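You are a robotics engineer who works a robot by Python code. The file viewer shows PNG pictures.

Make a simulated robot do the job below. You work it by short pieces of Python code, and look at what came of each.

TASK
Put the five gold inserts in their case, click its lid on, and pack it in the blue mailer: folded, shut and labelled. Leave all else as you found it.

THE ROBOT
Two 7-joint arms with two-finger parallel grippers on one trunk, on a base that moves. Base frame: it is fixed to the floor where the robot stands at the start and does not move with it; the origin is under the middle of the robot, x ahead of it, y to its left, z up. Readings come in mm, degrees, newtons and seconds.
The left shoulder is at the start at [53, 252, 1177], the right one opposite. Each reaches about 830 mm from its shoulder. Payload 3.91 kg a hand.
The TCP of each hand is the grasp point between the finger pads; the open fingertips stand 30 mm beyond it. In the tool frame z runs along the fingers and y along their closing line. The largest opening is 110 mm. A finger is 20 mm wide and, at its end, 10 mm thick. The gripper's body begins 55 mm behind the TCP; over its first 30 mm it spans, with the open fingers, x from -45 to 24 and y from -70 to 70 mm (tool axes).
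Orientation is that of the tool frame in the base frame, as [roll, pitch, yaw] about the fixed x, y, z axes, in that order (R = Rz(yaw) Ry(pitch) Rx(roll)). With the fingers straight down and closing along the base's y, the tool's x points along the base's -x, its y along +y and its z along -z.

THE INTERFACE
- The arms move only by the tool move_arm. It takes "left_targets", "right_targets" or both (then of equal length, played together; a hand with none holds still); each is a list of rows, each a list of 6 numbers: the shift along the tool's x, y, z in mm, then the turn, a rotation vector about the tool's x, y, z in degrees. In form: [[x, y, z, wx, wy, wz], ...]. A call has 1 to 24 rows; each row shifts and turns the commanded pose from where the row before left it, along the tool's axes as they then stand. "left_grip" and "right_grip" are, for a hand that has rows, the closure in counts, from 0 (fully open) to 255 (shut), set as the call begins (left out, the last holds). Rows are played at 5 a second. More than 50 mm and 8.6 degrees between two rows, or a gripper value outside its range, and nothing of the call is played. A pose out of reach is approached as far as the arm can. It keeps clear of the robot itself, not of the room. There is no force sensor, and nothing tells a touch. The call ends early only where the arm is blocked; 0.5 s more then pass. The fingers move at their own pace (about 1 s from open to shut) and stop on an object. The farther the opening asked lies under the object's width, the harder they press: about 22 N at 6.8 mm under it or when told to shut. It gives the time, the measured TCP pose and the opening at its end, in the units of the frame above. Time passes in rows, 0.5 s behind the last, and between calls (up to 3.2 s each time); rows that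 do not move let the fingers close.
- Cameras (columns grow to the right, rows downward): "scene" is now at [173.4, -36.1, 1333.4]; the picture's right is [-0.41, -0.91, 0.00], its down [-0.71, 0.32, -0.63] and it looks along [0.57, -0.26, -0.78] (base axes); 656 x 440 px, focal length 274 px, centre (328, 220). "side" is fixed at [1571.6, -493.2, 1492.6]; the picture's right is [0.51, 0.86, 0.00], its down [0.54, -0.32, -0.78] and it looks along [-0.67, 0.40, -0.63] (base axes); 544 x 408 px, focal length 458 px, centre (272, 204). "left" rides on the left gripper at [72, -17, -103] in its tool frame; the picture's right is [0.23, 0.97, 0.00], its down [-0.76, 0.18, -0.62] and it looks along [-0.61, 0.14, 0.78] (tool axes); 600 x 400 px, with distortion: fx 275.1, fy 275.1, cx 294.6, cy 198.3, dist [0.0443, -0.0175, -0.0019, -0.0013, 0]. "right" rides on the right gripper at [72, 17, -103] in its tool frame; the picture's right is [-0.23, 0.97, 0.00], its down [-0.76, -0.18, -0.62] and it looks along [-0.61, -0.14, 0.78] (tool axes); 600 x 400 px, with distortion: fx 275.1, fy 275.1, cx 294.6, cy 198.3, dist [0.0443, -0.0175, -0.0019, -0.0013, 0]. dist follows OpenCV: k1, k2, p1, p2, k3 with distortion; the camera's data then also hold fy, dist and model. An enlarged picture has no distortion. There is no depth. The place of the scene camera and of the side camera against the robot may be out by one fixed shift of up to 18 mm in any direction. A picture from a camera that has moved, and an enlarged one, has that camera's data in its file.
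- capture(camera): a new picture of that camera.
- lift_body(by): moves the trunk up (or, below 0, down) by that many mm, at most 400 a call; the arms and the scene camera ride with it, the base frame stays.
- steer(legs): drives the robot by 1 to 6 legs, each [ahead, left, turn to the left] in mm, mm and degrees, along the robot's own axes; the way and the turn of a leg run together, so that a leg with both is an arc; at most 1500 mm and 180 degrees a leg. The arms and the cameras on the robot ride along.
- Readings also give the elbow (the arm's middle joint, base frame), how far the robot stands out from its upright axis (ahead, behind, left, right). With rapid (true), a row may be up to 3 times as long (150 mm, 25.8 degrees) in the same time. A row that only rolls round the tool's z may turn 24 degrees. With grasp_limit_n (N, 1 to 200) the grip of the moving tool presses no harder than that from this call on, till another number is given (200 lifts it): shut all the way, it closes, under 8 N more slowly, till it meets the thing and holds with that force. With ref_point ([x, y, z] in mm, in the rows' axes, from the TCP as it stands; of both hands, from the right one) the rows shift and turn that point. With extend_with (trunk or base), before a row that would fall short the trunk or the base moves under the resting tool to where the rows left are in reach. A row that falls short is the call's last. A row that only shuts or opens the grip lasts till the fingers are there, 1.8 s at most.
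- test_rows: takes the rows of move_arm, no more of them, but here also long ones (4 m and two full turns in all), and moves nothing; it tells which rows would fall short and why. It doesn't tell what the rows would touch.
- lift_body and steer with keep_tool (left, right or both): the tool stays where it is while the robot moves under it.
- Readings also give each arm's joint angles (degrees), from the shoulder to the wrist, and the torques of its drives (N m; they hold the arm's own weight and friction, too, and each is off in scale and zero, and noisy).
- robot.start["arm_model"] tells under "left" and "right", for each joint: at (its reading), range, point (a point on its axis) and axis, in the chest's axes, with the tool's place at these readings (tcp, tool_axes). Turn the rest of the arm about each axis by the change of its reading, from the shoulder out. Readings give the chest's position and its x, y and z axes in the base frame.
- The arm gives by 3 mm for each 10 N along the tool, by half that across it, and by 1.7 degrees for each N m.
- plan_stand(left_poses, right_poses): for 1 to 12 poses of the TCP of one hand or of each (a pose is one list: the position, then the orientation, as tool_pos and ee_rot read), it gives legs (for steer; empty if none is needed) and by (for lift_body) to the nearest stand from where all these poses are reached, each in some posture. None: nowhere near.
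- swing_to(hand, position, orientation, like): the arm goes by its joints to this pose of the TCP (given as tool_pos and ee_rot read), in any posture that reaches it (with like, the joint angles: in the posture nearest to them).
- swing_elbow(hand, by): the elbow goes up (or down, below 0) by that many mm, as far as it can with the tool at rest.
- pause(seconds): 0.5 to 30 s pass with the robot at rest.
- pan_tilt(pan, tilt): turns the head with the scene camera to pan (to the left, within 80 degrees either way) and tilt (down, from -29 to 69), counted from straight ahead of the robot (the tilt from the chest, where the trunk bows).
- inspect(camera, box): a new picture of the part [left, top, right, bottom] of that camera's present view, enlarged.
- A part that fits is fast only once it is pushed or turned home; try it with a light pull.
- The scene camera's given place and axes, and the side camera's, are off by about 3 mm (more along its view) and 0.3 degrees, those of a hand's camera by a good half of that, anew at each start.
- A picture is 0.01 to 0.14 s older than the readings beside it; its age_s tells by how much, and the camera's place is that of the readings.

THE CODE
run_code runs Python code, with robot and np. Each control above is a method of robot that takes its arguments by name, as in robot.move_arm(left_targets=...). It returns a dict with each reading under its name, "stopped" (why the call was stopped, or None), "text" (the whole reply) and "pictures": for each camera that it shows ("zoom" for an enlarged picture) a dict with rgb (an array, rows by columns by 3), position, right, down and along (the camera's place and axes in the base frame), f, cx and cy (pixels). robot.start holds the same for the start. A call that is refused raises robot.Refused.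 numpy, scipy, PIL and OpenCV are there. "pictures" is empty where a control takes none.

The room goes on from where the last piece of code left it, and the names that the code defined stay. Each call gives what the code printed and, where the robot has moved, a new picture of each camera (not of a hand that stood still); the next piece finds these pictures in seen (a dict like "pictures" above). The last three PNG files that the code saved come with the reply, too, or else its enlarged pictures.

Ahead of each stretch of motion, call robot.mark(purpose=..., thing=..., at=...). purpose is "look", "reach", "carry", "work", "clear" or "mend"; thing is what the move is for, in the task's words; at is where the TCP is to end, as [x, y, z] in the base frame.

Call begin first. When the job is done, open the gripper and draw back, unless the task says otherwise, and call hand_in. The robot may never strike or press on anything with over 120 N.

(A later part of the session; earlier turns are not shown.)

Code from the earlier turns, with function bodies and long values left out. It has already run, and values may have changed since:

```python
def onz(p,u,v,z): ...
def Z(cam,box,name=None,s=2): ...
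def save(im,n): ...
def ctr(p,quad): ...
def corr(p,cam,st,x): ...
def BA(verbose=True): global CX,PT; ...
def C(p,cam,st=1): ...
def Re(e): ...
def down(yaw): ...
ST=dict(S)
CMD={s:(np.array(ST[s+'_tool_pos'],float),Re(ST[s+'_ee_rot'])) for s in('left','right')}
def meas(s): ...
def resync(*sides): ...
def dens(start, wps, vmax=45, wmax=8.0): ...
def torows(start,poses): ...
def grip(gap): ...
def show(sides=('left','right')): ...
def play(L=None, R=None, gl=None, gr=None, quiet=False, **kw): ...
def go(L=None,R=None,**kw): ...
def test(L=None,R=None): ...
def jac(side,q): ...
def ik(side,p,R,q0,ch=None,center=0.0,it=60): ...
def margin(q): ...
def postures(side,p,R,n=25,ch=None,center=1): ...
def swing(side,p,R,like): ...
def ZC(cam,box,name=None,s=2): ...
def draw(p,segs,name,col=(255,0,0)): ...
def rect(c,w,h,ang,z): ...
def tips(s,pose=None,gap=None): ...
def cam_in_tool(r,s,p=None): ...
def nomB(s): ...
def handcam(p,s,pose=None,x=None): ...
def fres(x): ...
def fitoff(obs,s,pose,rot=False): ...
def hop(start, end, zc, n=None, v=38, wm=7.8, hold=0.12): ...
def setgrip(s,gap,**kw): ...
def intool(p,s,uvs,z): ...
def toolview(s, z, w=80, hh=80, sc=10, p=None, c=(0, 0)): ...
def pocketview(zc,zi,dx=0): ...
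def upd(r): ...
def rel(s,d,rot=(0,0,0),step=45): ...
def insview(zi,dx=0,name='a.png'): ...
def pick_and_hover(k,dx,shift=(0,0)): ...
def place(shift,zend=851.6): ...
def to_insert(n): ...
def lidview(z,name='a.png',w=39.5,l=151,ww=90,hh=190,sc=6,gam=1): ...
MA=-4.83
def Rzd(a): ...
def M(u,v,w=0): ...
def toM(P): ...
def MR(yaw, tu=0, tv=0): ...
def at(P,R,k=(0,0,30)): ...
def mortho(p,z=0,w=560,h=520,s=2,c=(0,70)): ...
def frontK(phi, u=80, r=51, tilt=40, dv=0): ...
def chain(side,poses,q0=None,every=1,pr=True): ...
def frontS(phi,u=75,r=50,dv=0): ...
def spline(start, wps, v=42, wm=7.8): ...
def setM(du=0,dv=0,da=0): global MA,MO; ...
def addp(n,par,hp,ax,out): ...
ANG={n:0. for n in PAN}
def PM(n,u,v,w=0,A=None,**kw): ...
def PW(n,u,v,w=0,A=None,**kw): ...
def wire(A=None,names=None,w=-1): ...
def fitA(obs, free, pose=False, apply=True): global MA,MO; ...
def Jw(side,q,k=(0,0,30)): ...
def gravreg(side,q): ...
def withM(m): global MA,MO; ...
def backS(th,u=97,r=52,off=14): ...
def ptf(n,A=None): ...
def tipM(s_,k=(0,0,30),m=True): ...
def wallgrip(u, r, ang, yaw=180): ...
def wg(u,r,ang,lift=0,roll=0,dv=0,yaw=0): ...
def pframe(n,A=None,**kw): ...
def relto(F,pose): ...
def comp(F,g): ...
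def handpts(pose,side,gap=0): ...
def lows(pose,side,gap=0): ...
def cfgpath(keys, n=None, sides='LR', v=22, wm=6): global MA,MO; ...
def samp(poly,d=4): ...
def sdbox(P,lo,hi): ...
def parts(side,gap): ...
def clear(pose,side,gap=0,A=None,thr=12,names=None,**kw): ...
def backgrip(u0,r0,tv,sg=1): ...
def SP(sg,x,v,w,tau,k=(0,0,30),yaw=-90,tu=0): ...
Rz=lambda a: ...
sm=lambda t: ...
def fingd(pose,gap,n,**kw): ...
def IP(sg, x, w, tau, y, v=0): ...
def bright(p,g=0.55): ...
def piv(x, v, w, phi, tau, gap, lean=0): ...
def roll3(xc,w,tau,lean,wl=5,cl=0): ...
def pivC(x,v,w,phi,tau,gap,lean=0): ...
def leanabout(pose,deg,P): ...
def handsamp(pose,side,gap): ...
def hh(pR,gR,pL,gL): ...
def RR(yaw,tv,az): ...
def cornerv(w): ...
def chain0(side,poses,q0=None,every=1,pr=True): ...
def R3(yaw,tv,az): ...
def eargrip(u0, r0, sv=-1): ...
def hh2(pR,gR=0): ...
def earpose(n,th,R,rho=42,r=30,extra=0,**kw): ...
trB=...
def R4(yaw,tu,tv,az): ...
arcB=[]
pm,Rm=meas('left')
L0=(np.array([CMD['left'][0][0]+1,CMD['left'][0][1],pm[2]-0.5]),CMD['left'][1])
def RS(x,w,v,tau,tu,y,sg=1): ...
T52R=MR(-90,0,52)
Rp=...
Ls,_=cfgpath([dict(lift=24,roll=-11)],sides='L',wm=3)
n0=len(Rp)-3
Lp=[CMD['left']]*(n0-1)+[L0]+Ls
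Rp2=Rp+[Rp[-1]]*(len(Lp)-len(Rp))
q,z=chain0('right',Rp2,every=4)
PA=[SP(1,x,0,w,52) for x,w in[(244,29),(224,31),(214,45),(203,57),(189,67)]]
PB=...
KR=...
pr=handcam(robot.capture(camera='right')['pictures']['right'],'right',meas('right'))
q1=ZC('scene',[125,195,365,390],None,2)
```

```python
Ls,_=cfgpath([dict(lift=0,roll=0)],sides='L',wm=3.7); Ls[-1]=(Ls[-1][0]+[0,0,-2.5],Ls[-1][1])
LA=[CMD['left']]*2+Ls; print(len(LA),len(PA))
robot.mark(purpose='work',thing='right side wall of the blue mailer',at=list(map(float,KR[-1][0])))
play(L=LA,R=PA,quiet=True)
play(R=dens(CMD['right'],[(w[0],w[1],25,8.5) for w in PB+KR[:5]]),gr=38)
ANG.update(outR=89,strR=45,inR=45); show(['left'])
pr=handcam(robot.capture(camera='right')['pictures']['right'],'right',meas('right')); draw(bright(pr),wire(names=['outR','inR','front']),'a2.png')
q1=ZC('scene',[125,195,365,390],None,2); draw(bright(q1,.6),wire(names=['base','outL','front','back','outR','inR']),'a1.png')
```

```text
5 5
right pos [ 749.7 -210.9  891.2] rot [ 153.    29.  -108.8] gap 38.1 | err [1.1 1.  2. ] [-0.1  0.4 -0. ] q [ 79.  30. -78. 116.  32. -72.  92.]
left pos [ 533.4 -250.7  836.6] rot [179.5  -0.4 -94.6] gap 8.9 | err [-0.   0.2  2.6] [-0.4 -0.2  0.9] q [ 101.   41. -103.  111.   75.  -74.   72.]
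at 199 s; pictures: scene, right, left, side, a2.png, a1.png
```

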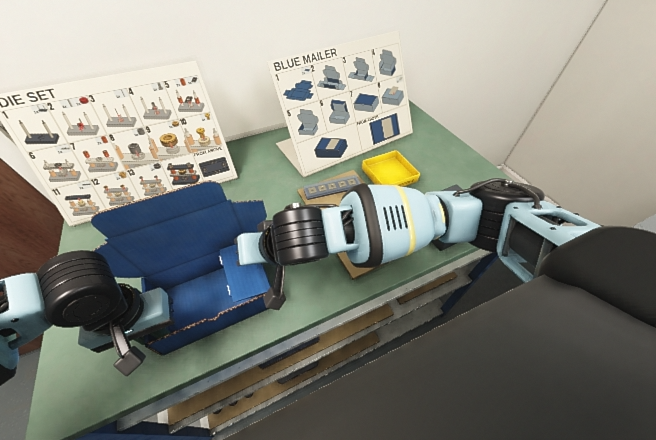

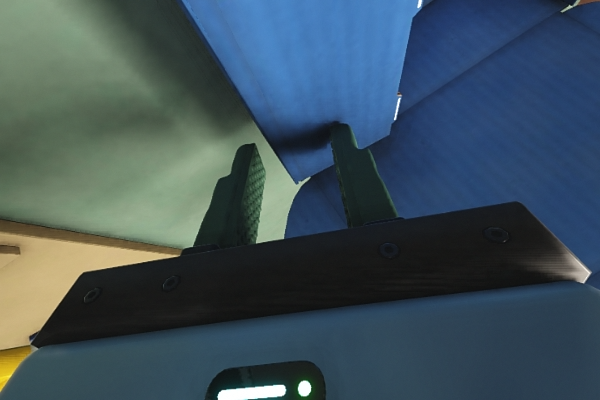

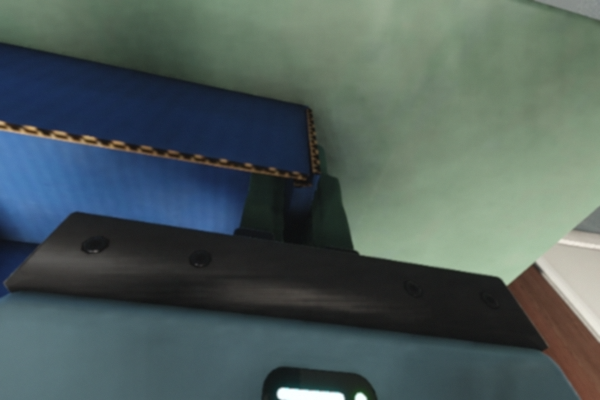

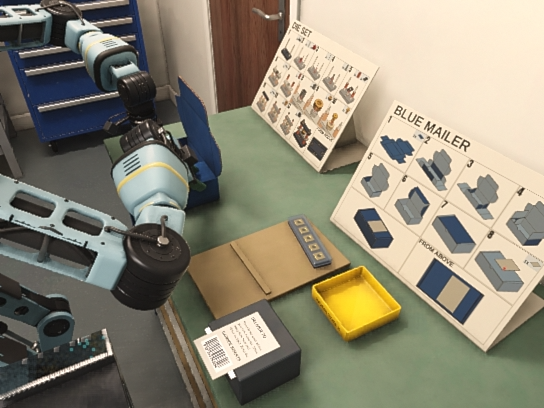

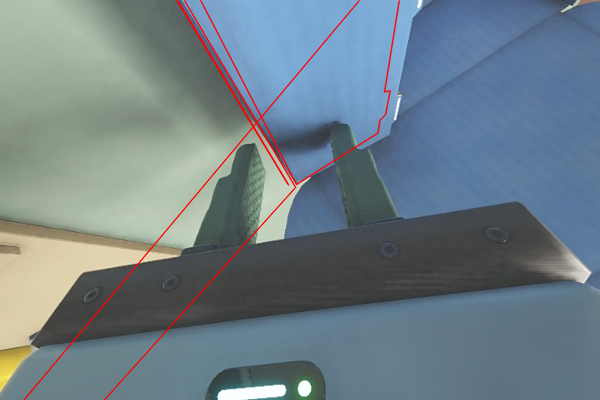

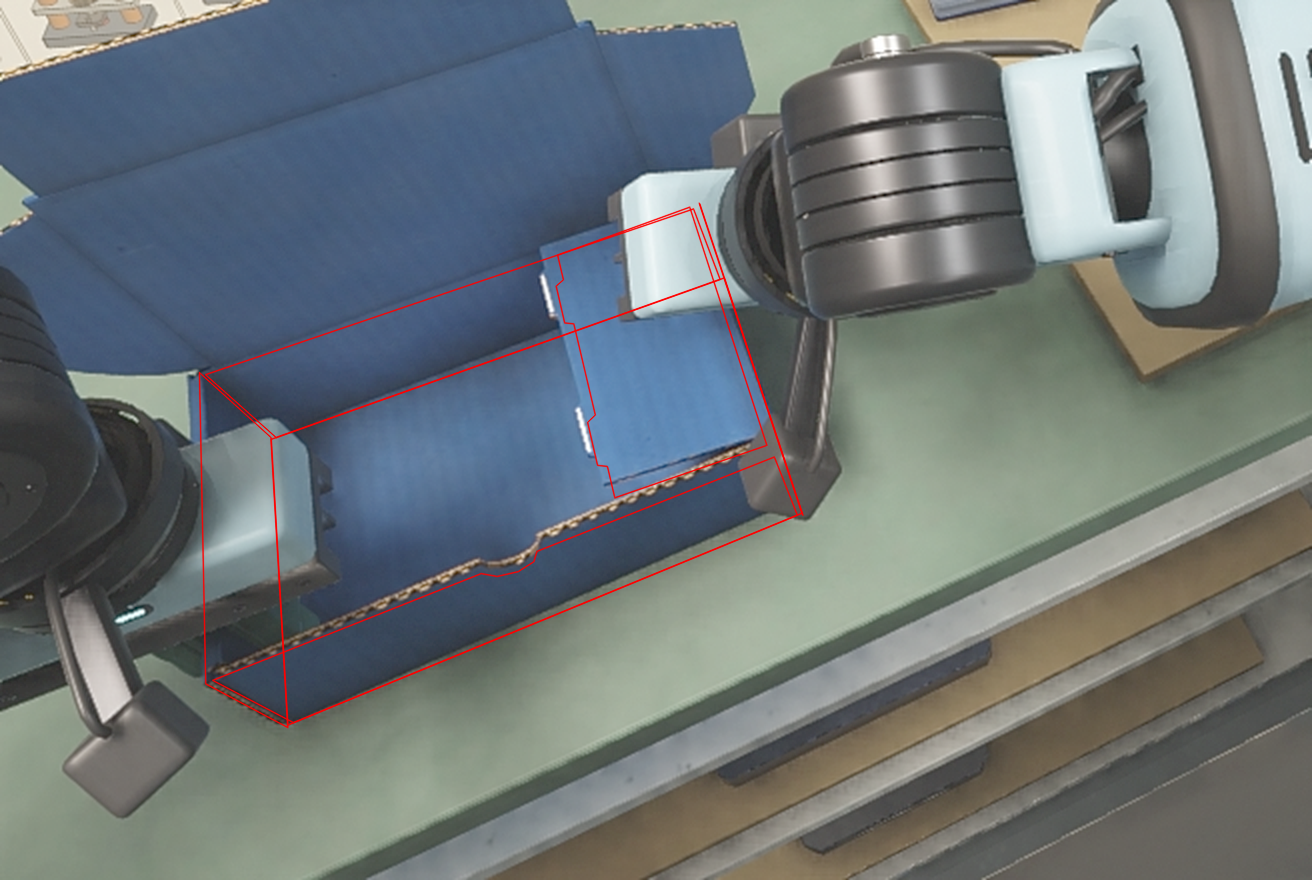

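```python
obs=[(q1,'front',(-10.5,-129.5),(477,561)),(q1,'front',(10.5,-129.5),(538,536)),(q1,'base',(-107.5,-66.5),(288,723)),(q1,'outL',(-172,67.5),(191,377)),(q1,'inR',(239,61),(541,246)),(q1,'inR',(239,-61),(605,484)),(q1,'lid',(-97.8,259),(24,199)),(q1,'lid',(97.8,259),(592,21)),(pr,'inR',(239,61),(391,133)),(pr,'inR',(178.5,63.5,-2.4),(297,182))]
fitA(obs,['outR','inR','lid'],pose=True)
GL=relto(pframe('base'),CMD['left'])
print(toM(CMD['right'][0]+CMD['right'][1]@[10,-19,30]))
KR2=[RS(x,w,v,t,tu,-19) for x,w,t,tu,v in[(111,47,16,34,21),(110.3,42,10,36,22),(110,35,5,38,23),(110,28,1,39,24),(110,22,-2,40,24)]]
robot.mark(purpose='work',thing='right inner wall of the blue mailer',at=list(map(float,KR2[-1][0])))
play(R=dens(CMD['right'],[(w[0],w[1],25,8.5) for w in KR2]),quiet=True)
SQ=RS(104.6,15,24,-2.5,40,0)
play(R=[(CMD['right'][0]*.4+SQ[0]*.6,SQ[1]),SQ,SQ,SQ,SQ],gr=0,grasp_limit_n=9)
ANG.update(outR=90,strR=72,inR=108); show(['left'])
pr=handcam(robot.capture(camera='right')['pictures']['right'],'right',meas('right')); draw(bright(pr),wire(names=['outR','inR','front']),'a2.png')
q1=ZC('scene',[215,240,305,320],None,2); draw(bright(q1,.5),wire(names=['outR','inR']),'a1.png')
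```

```text
{'outR': 90.9, 'inR': 39.1, 'lid': 1.1} pose [-1.2  3.2  1.5] res [ 1.5  1.7 -0.7  2.4  0.3 -0.   0.2 -1.4  0.3  0.  -0.1  0.5 -0.2  0.   0.3 -0.1 -2.4  2.2  5.4  1.7]
[112.   16.9  51. ]
right pos [ 741.7 -209.7  849.9] rot [-178.    39.9  -91.5] gap 26.0 | err [-4.1 -0.7  3. ] [-0.   1.   0.6] q [ 83.  19. -92. 108.  21. -89.  89.]
left pos [ 536.  -247.9  836.8] rot [179.6  -0.4 -95.2] gap 8.9 | err [2.6 3.  2.8] [-0.4 -0.3  0.3] q [ 101.   41. -103.  110.   75.  -74.   72.]
at 201 s; pictures: scene, right, side, a2.png, a1.png
```

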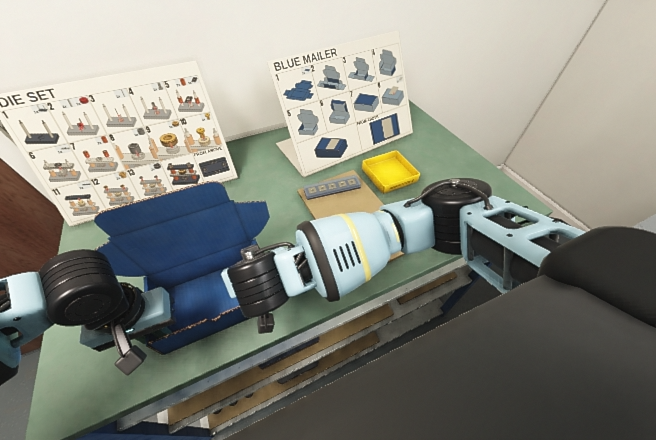

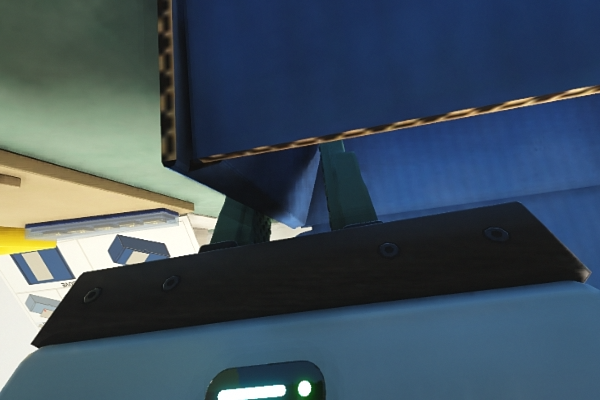

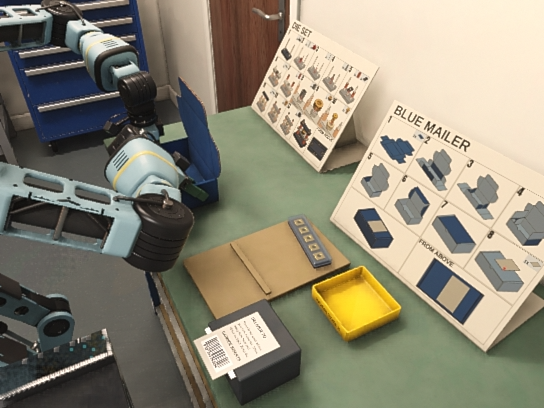

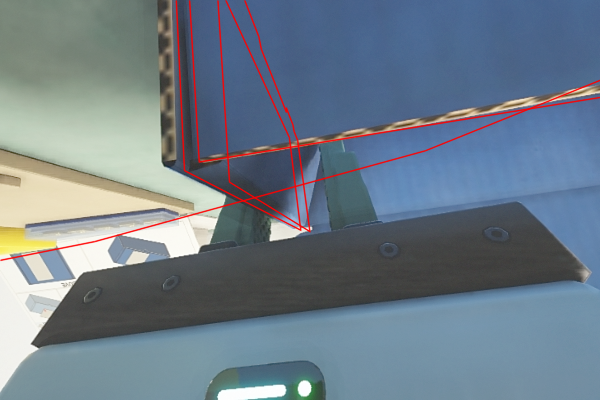

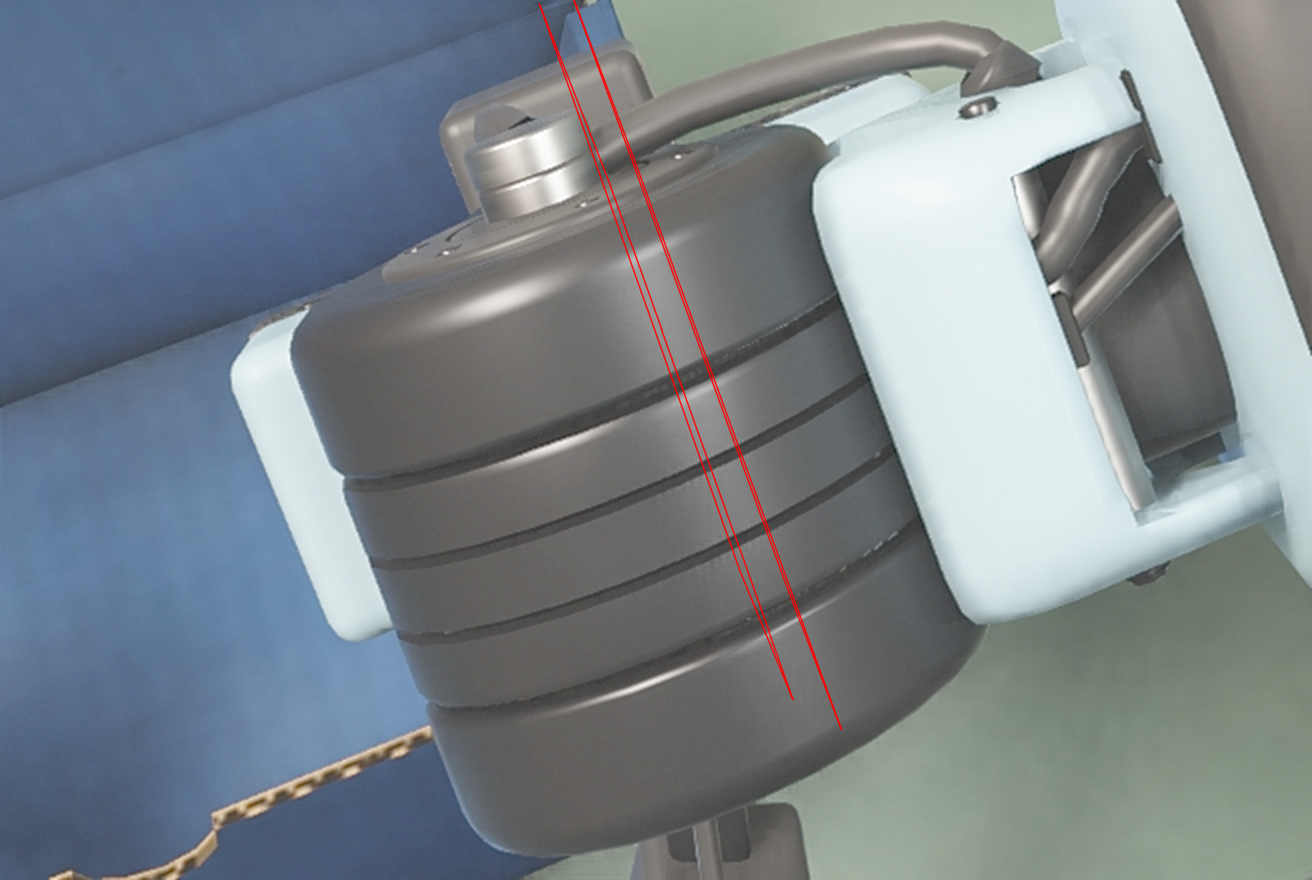

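```python
zr=Z('right',[140,110,400,260],None,2); save(bright(zr,0.35)['rgb'],'a1.png')
q2=ZC('side',[170,160,235,215],None,2); draw(bright(q2,.45),wire(names=['outR','inR']),'a2.png')
q1=ZC('scene',[150,225,290,350],None,2); draw(bright(q1,.5),wire(names=['base','front','back']),'a3.png')
print(ST['right_finger_gap'],toM(meas('right')[0]+meas('right')[1]@[10,13,30]),toM(meas('right')[0]+meas('right')[1]@[10,-13,30]))
```

```text
26.0 [87.  22.9 17.6] [113.   23.2  18.3]
at 201 s; pictures: a1.png, a2.png, a3.png
```

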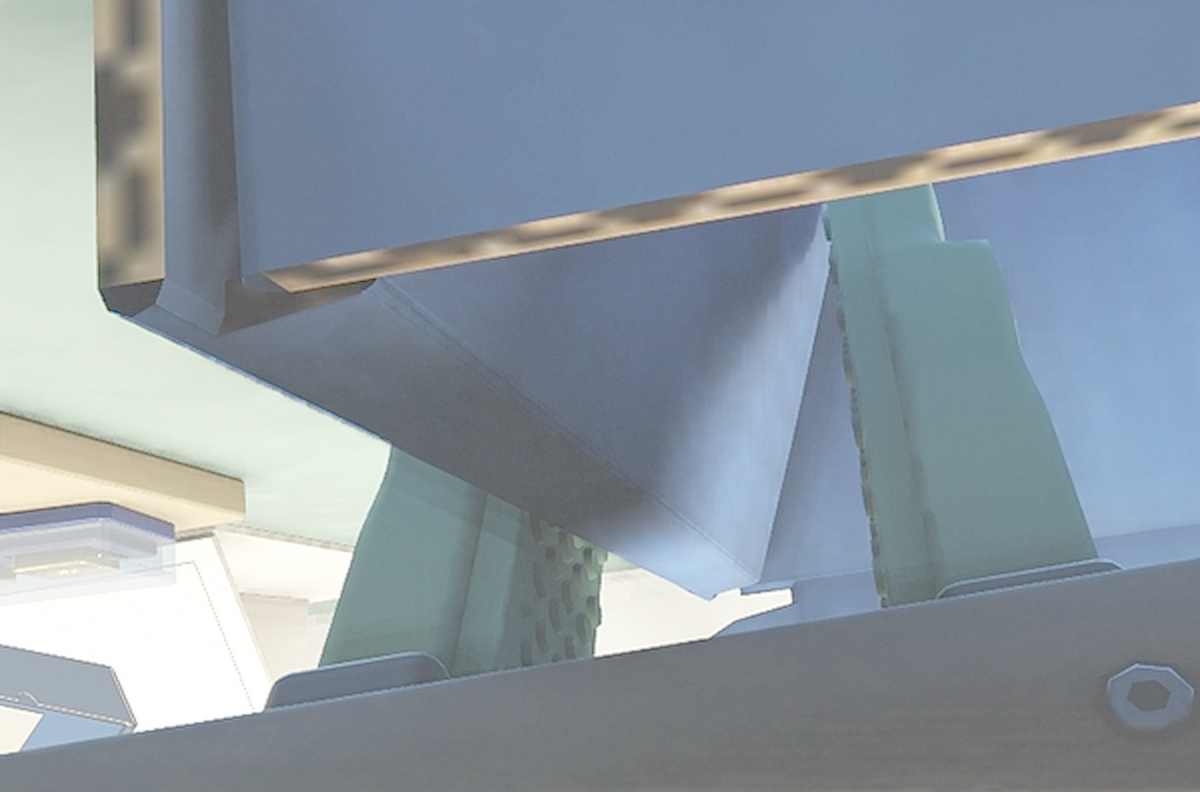

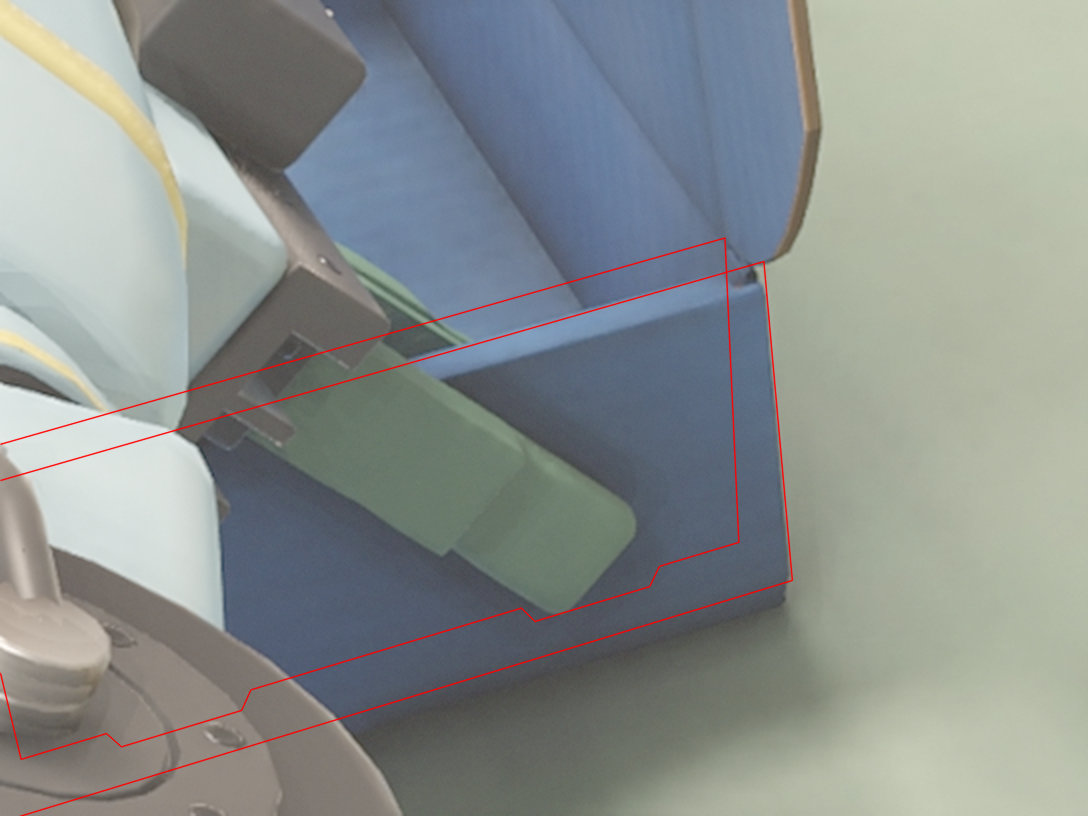

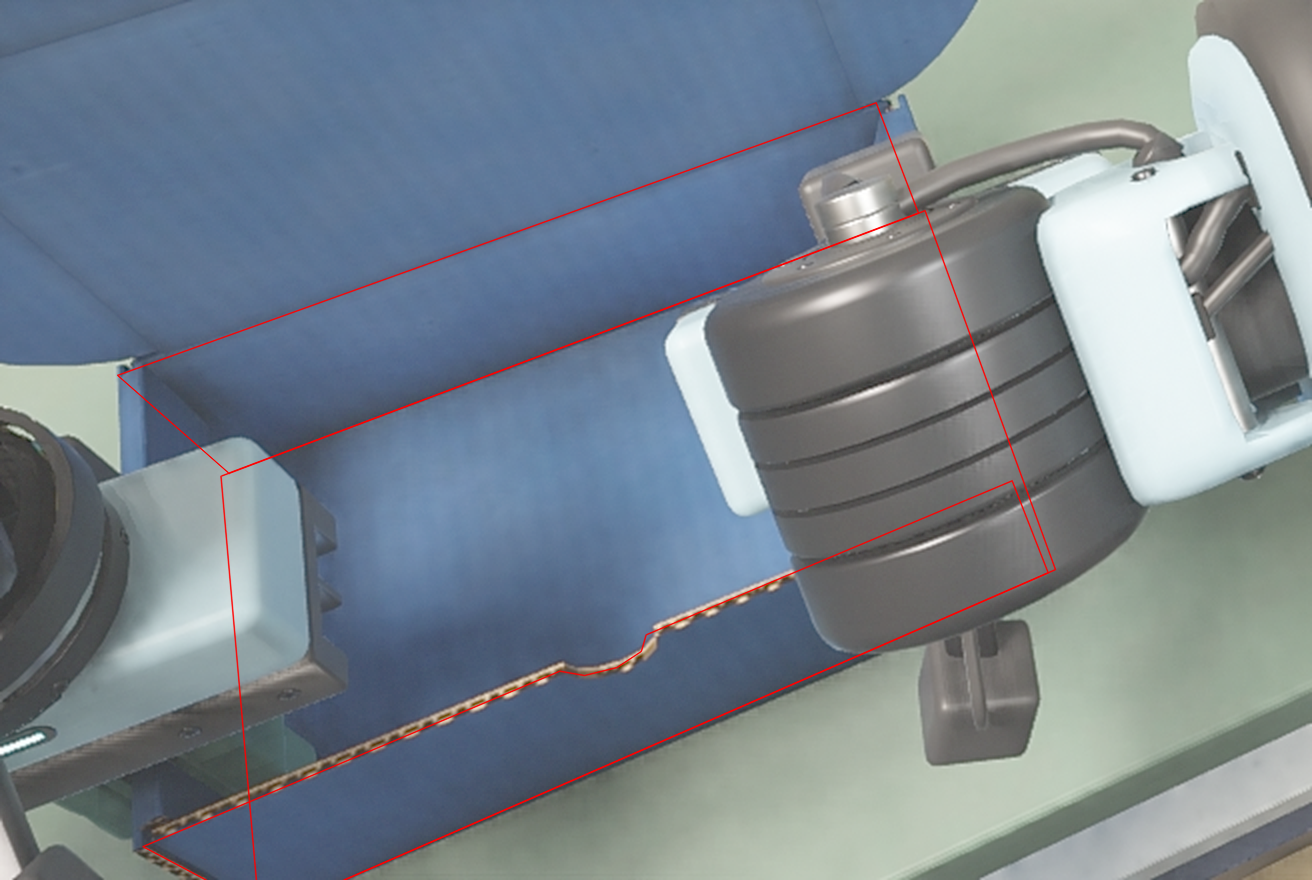

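```python
SQ2=(SQ[0]+[0,0,3],SQ[1])
play(R=[SQ2]*5,gr=0,grasp_limit_n=200); show(['left'])
zr=Z('right',[140,110,400,260],None,2); save(bright(zr,0.35)['rgb'],'a1.png')
q2=ZC('side',[170,160,235,215],None,2); draw(bright(q2,.45),wire(names=['outR']),'a2.png')
```

```text
right pos [ 745.5 -209.7  852.9] rot [-178.2   39.9  -92.1] gap 13.3 | err [-0.3 -0.7  3. ] [-0.   1.1  0.1] q [ 83.  19. -91. 108.  21. -89.  89.]
left pos [ 536.1 -247.9  836.8] rot [179.6  -0.5 -95. ] gap 8.9 | err [2.7 3.  2.8] [-0.5 -0.3  0.5] q [ 101.   41. -103.  110.   75.  -74.   72.]
at 203 s; pictures: scene, right, side, a1.png, a2.png
```

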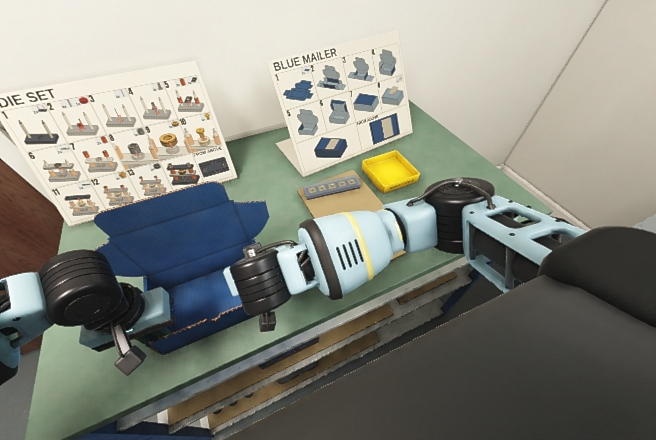

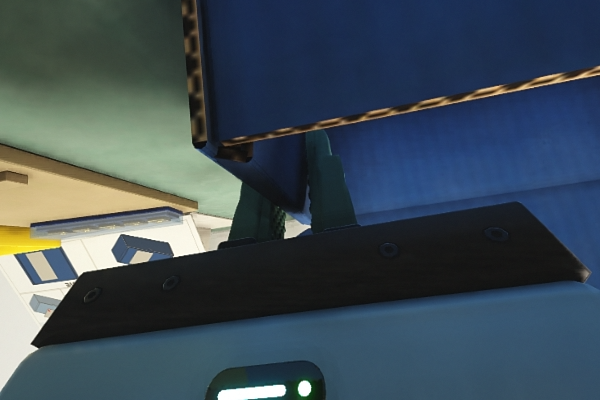

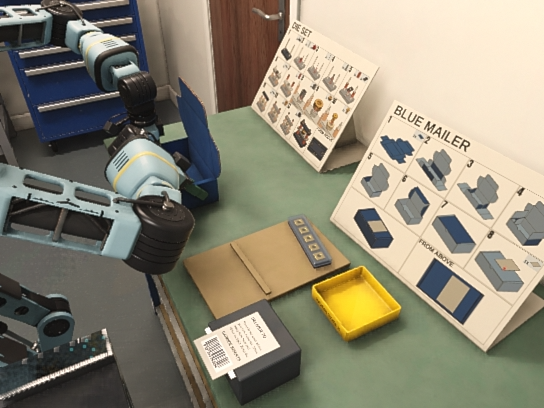

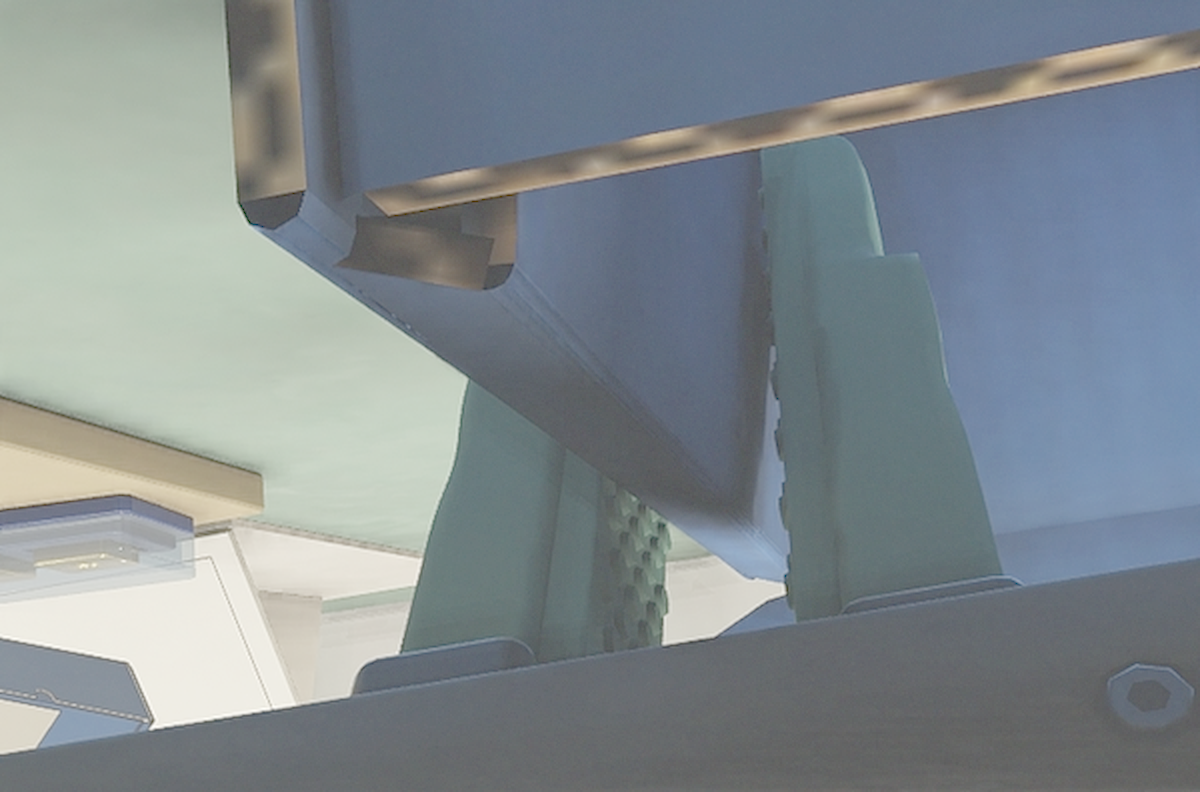

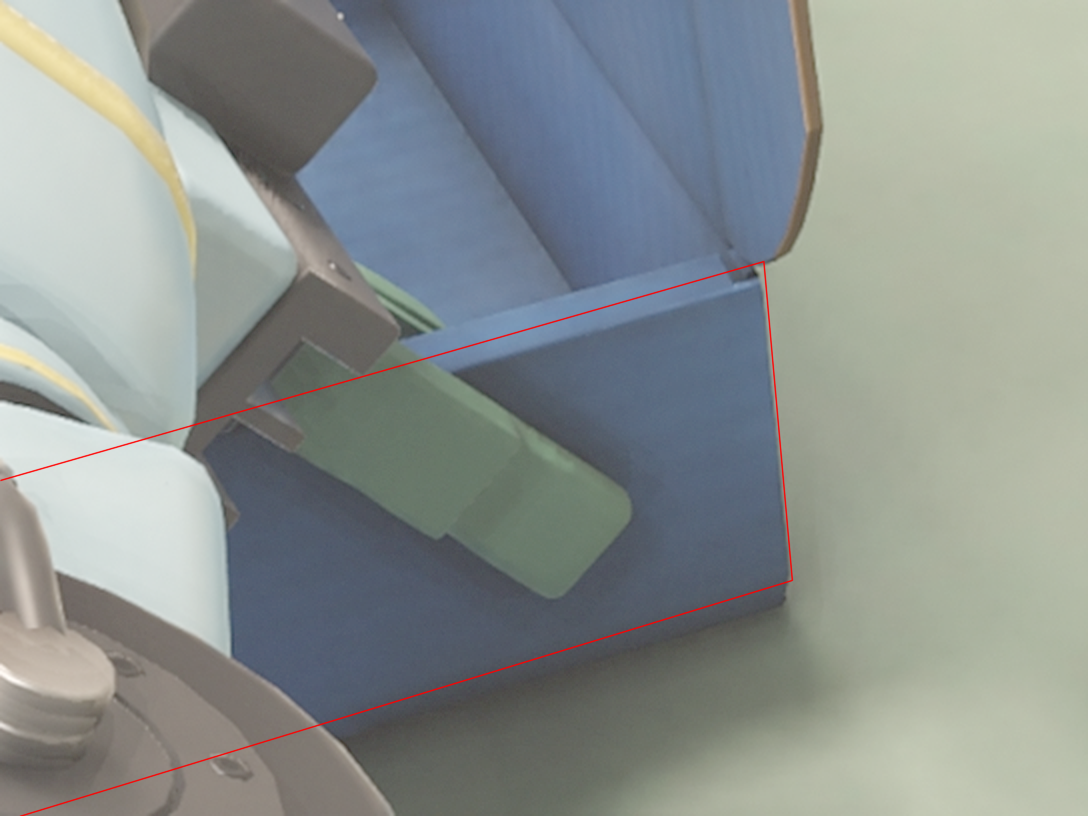

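```python
r=robot.pause(seconds=1.0); upd(r); show()
zr=Z('right',[140,110,400,260],None,2); save(bright(zr,0.35)['rgb'],'a1.png')
zl=Z('left',[0,0,600,400],None,2); save(bright(zl,0.4)['rgb'],'a2.png')
```

```text
left pos [ 535.5 -247.9  836.8] rot [179.6  -0.5 -95. ] gap 8.9 | err [2.1 3.  2.8] [-0.5 -0.3  0.5] q [ 101.   41. -103.  110.   75.  -74.   72.]
right pos [ 746.7 -210.2  851.7] rot [-177.9   40.   -91.9] gap 9.2 | err [ 0.9 -1.2  1.8] [0.1 0.9 0.1] q [ 83.  19. -91. 108.  21. -89.  89.]
at 204 s; pictures: scene, right, side, a1.png, a2.png
```

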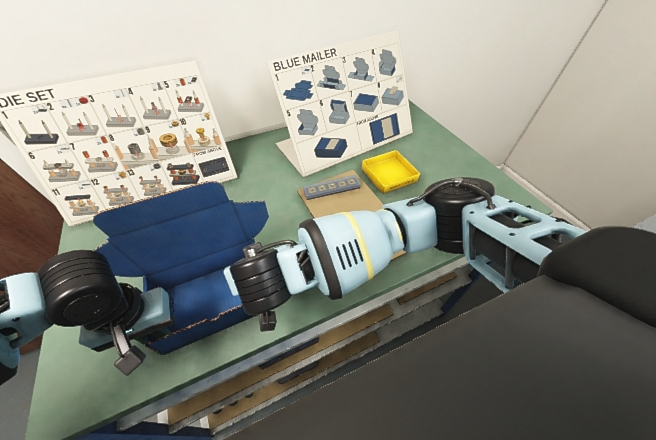

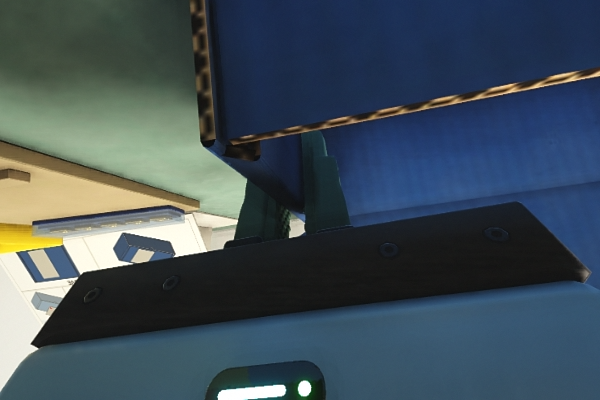

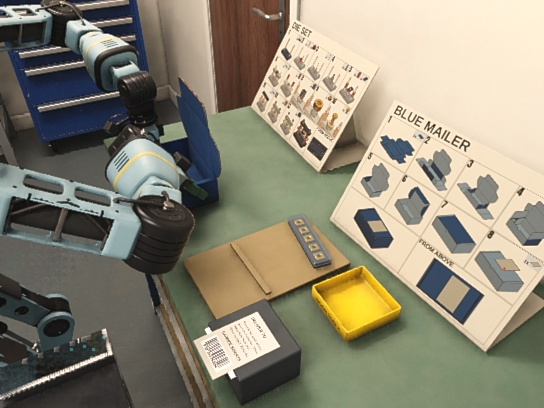

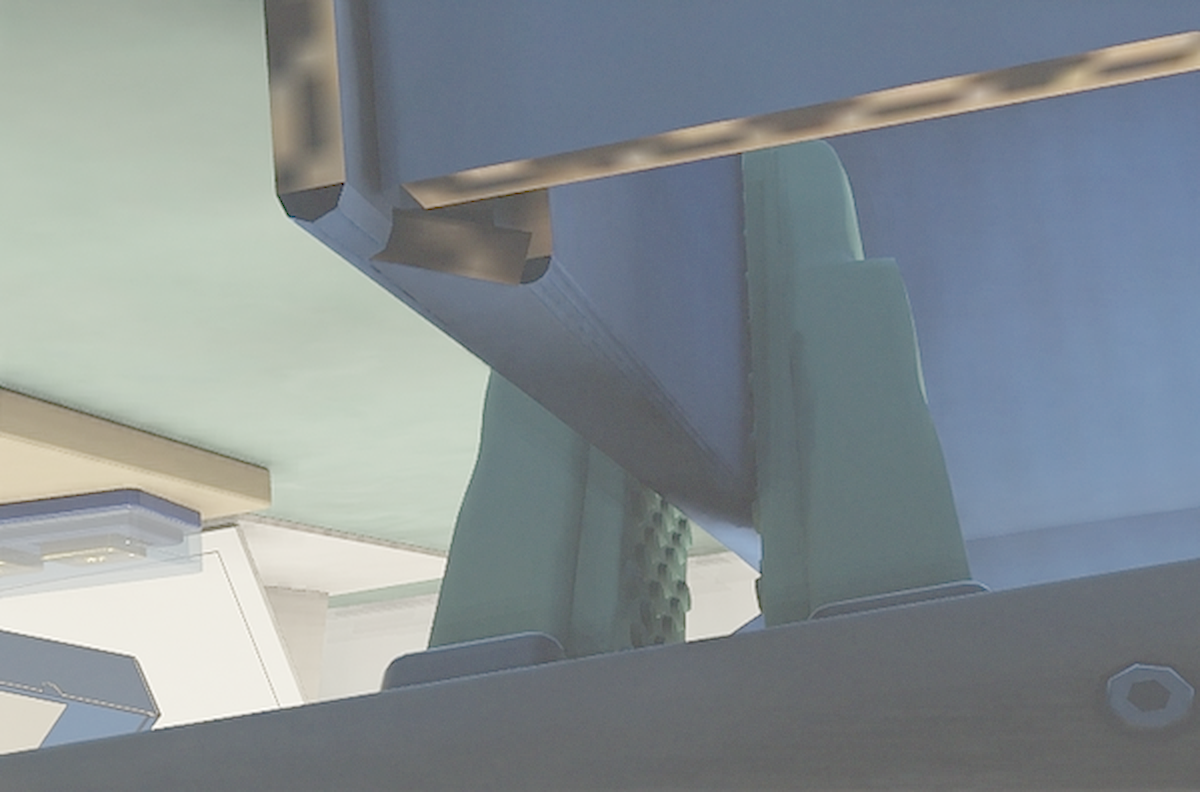

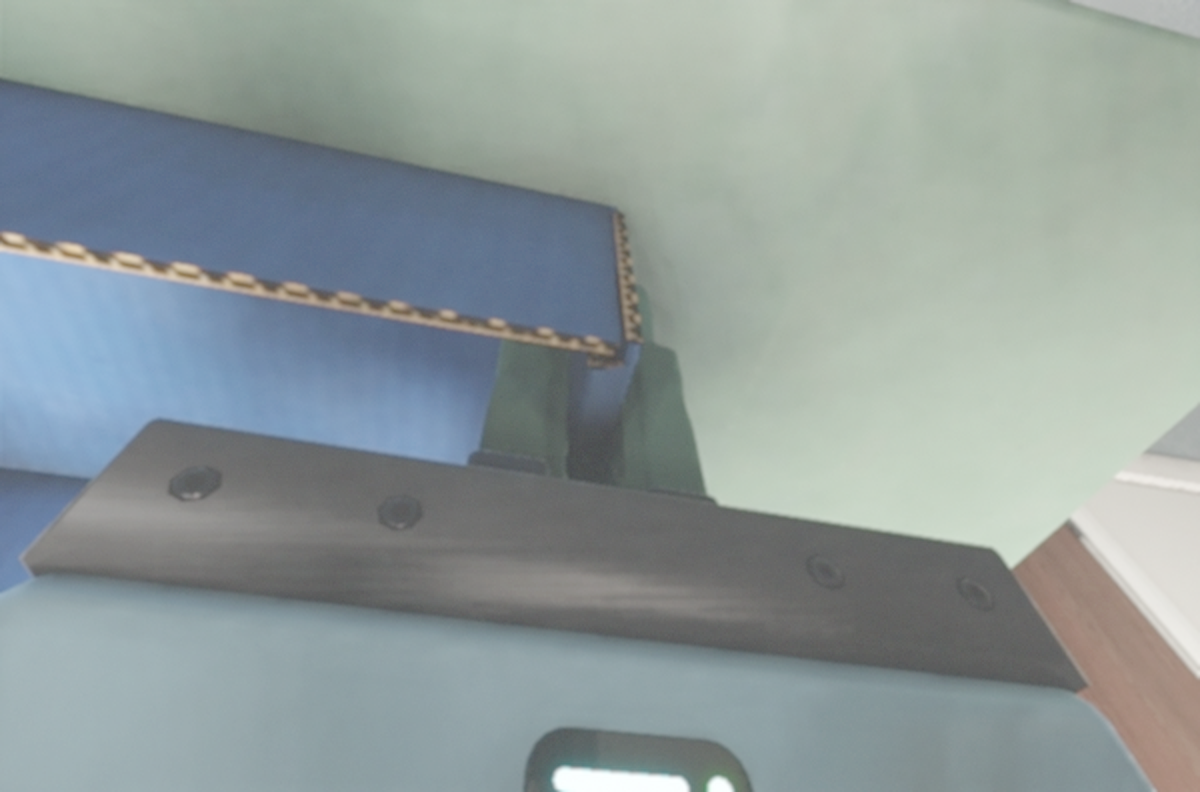

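```python
pm,Rm=meas('right'); print('palm edge',toM(pm+Rm@[24,0,-55]),'tip',toM(pm+Rm@[10,0,30]))
Pp=[(SQ2[0]+[0,0,-d],SQ2[1]) for d in(3,7,11,15,19,22)]
robot.mark(purpose='work',thing='top of the right side wall of the blue mailer',at=list(map(float,Pp[-1][0])))
r=play(R=Pp,gr=0,grasp_limit_n=9)
pm,Rm=meas('right'); print('palm edge',toM(pm+Rm@[24,0,-55]),'tip',toM(pm+Rm@[10,0,30]))
zr=Z('right',[140,130,400,280],None,2); save(bright(zr,0.35)['rgb'],'a1.png')
q2=ZC('side',[170,160,235,215],None,2); draw(bright(q2,.45),wire(names=['outR']),'a2.png')
```

```text
palm edge [103.7 -42.5  75.9] tip [105.1  22.9  19.8]
right pos [ 747.6 -208.2  837.9] rot [-178.1   39.8  -92. ] gap 9.9 | err [ 1.8  0.8 10. ] [-0.1  1.   0.1] q [ 82.  19. -91. 106.  19. -87.  88.]
palm edge [104.6 -40.4  62.3] tip [105.8  24.8   6. ]
at 205 s; pictures: scene, right, side, a1.png, a2.png
```

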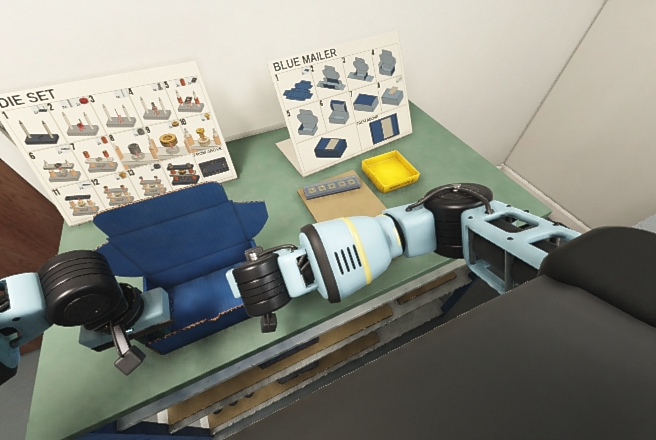

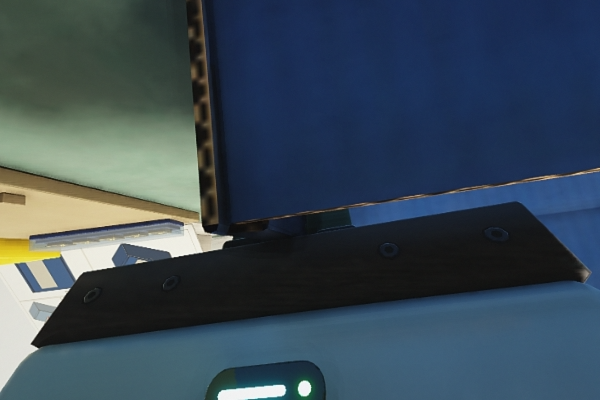

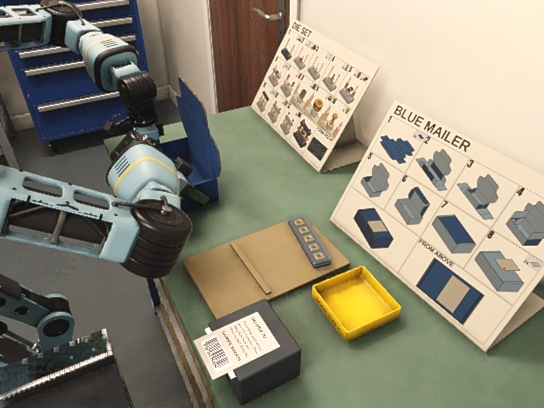

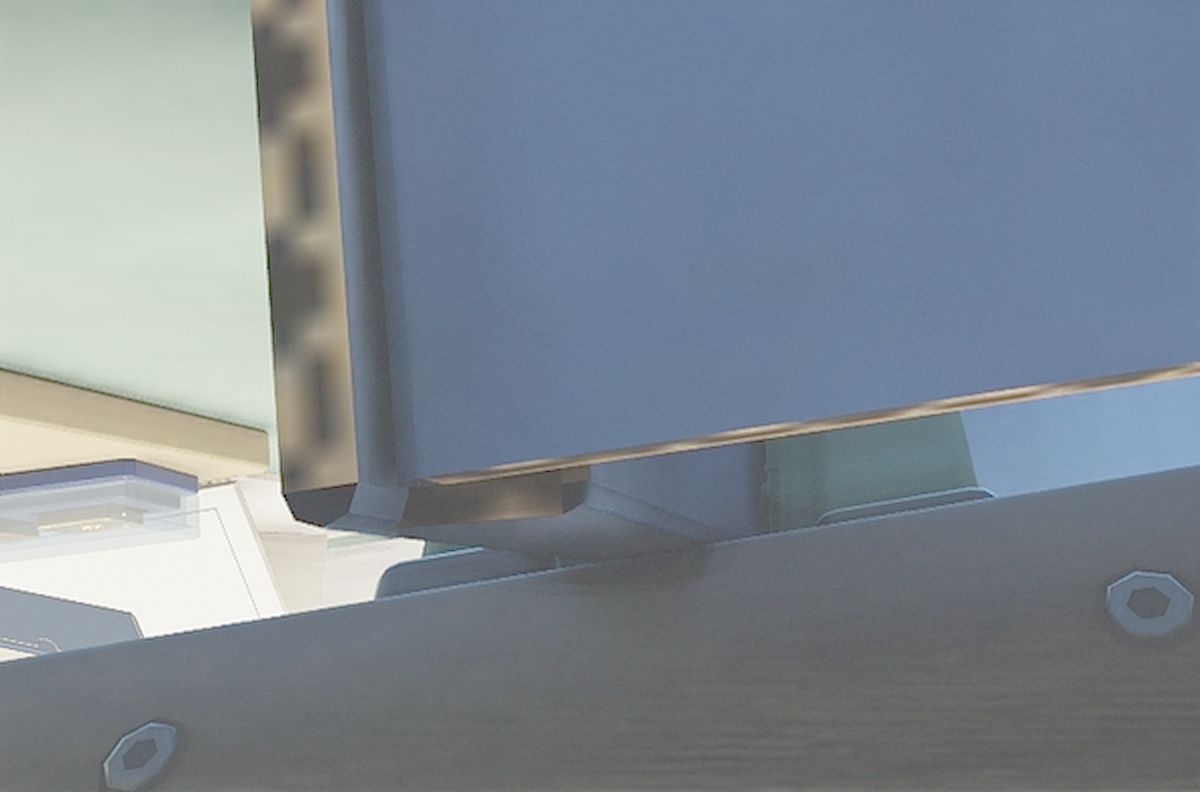

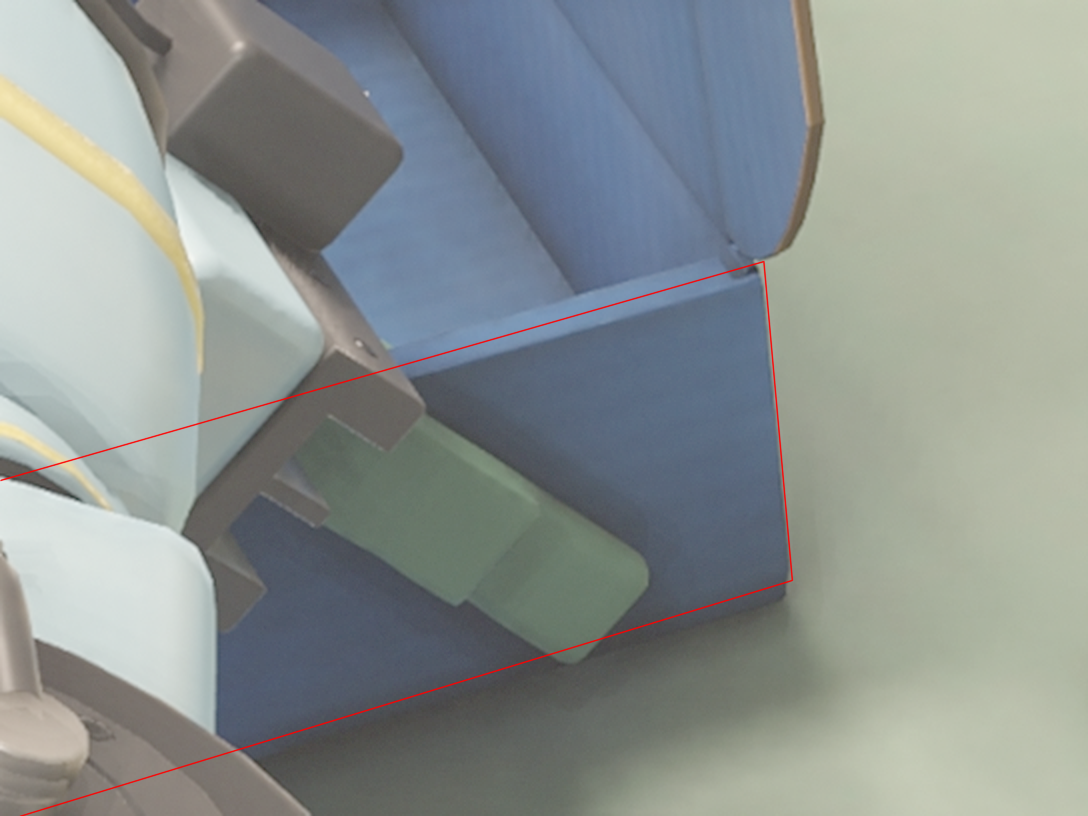

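```python
Pp=[(SQ2[0]+[0,0,-d],SQ2[1]) for d in(25,28)]
r=play(R=Pp)
pm,Rm=meas('right'); print('palm edge',toM(pm+Rm@[24,0,-55]),'tip',toM(pm+Rm@[10,0,30]))
zr=Z('right',[185,195,315,260],None,2); save(bright(zr,0.35)['rgb'],'a1.png')
q2=ZC('side',[195,168,225,190],None,2); save(bright(q2,.45)['rgb'],'a2.png')
```

```text
right pos [ 747.1 -208.4  836.9] rot [-178.1   39.4  -92.1] gap 9.8 | err [ 1.3  0.6 15. ] [-0.5  1.1  0. ] q [ 82.  19. -91. 106.  20. -87.  88.]
palm edge [104.  -40.4  61.6] tip [105.4  24.4   4.9]
at 206 s; pictures: scene, side, a1.png, a2.png
```

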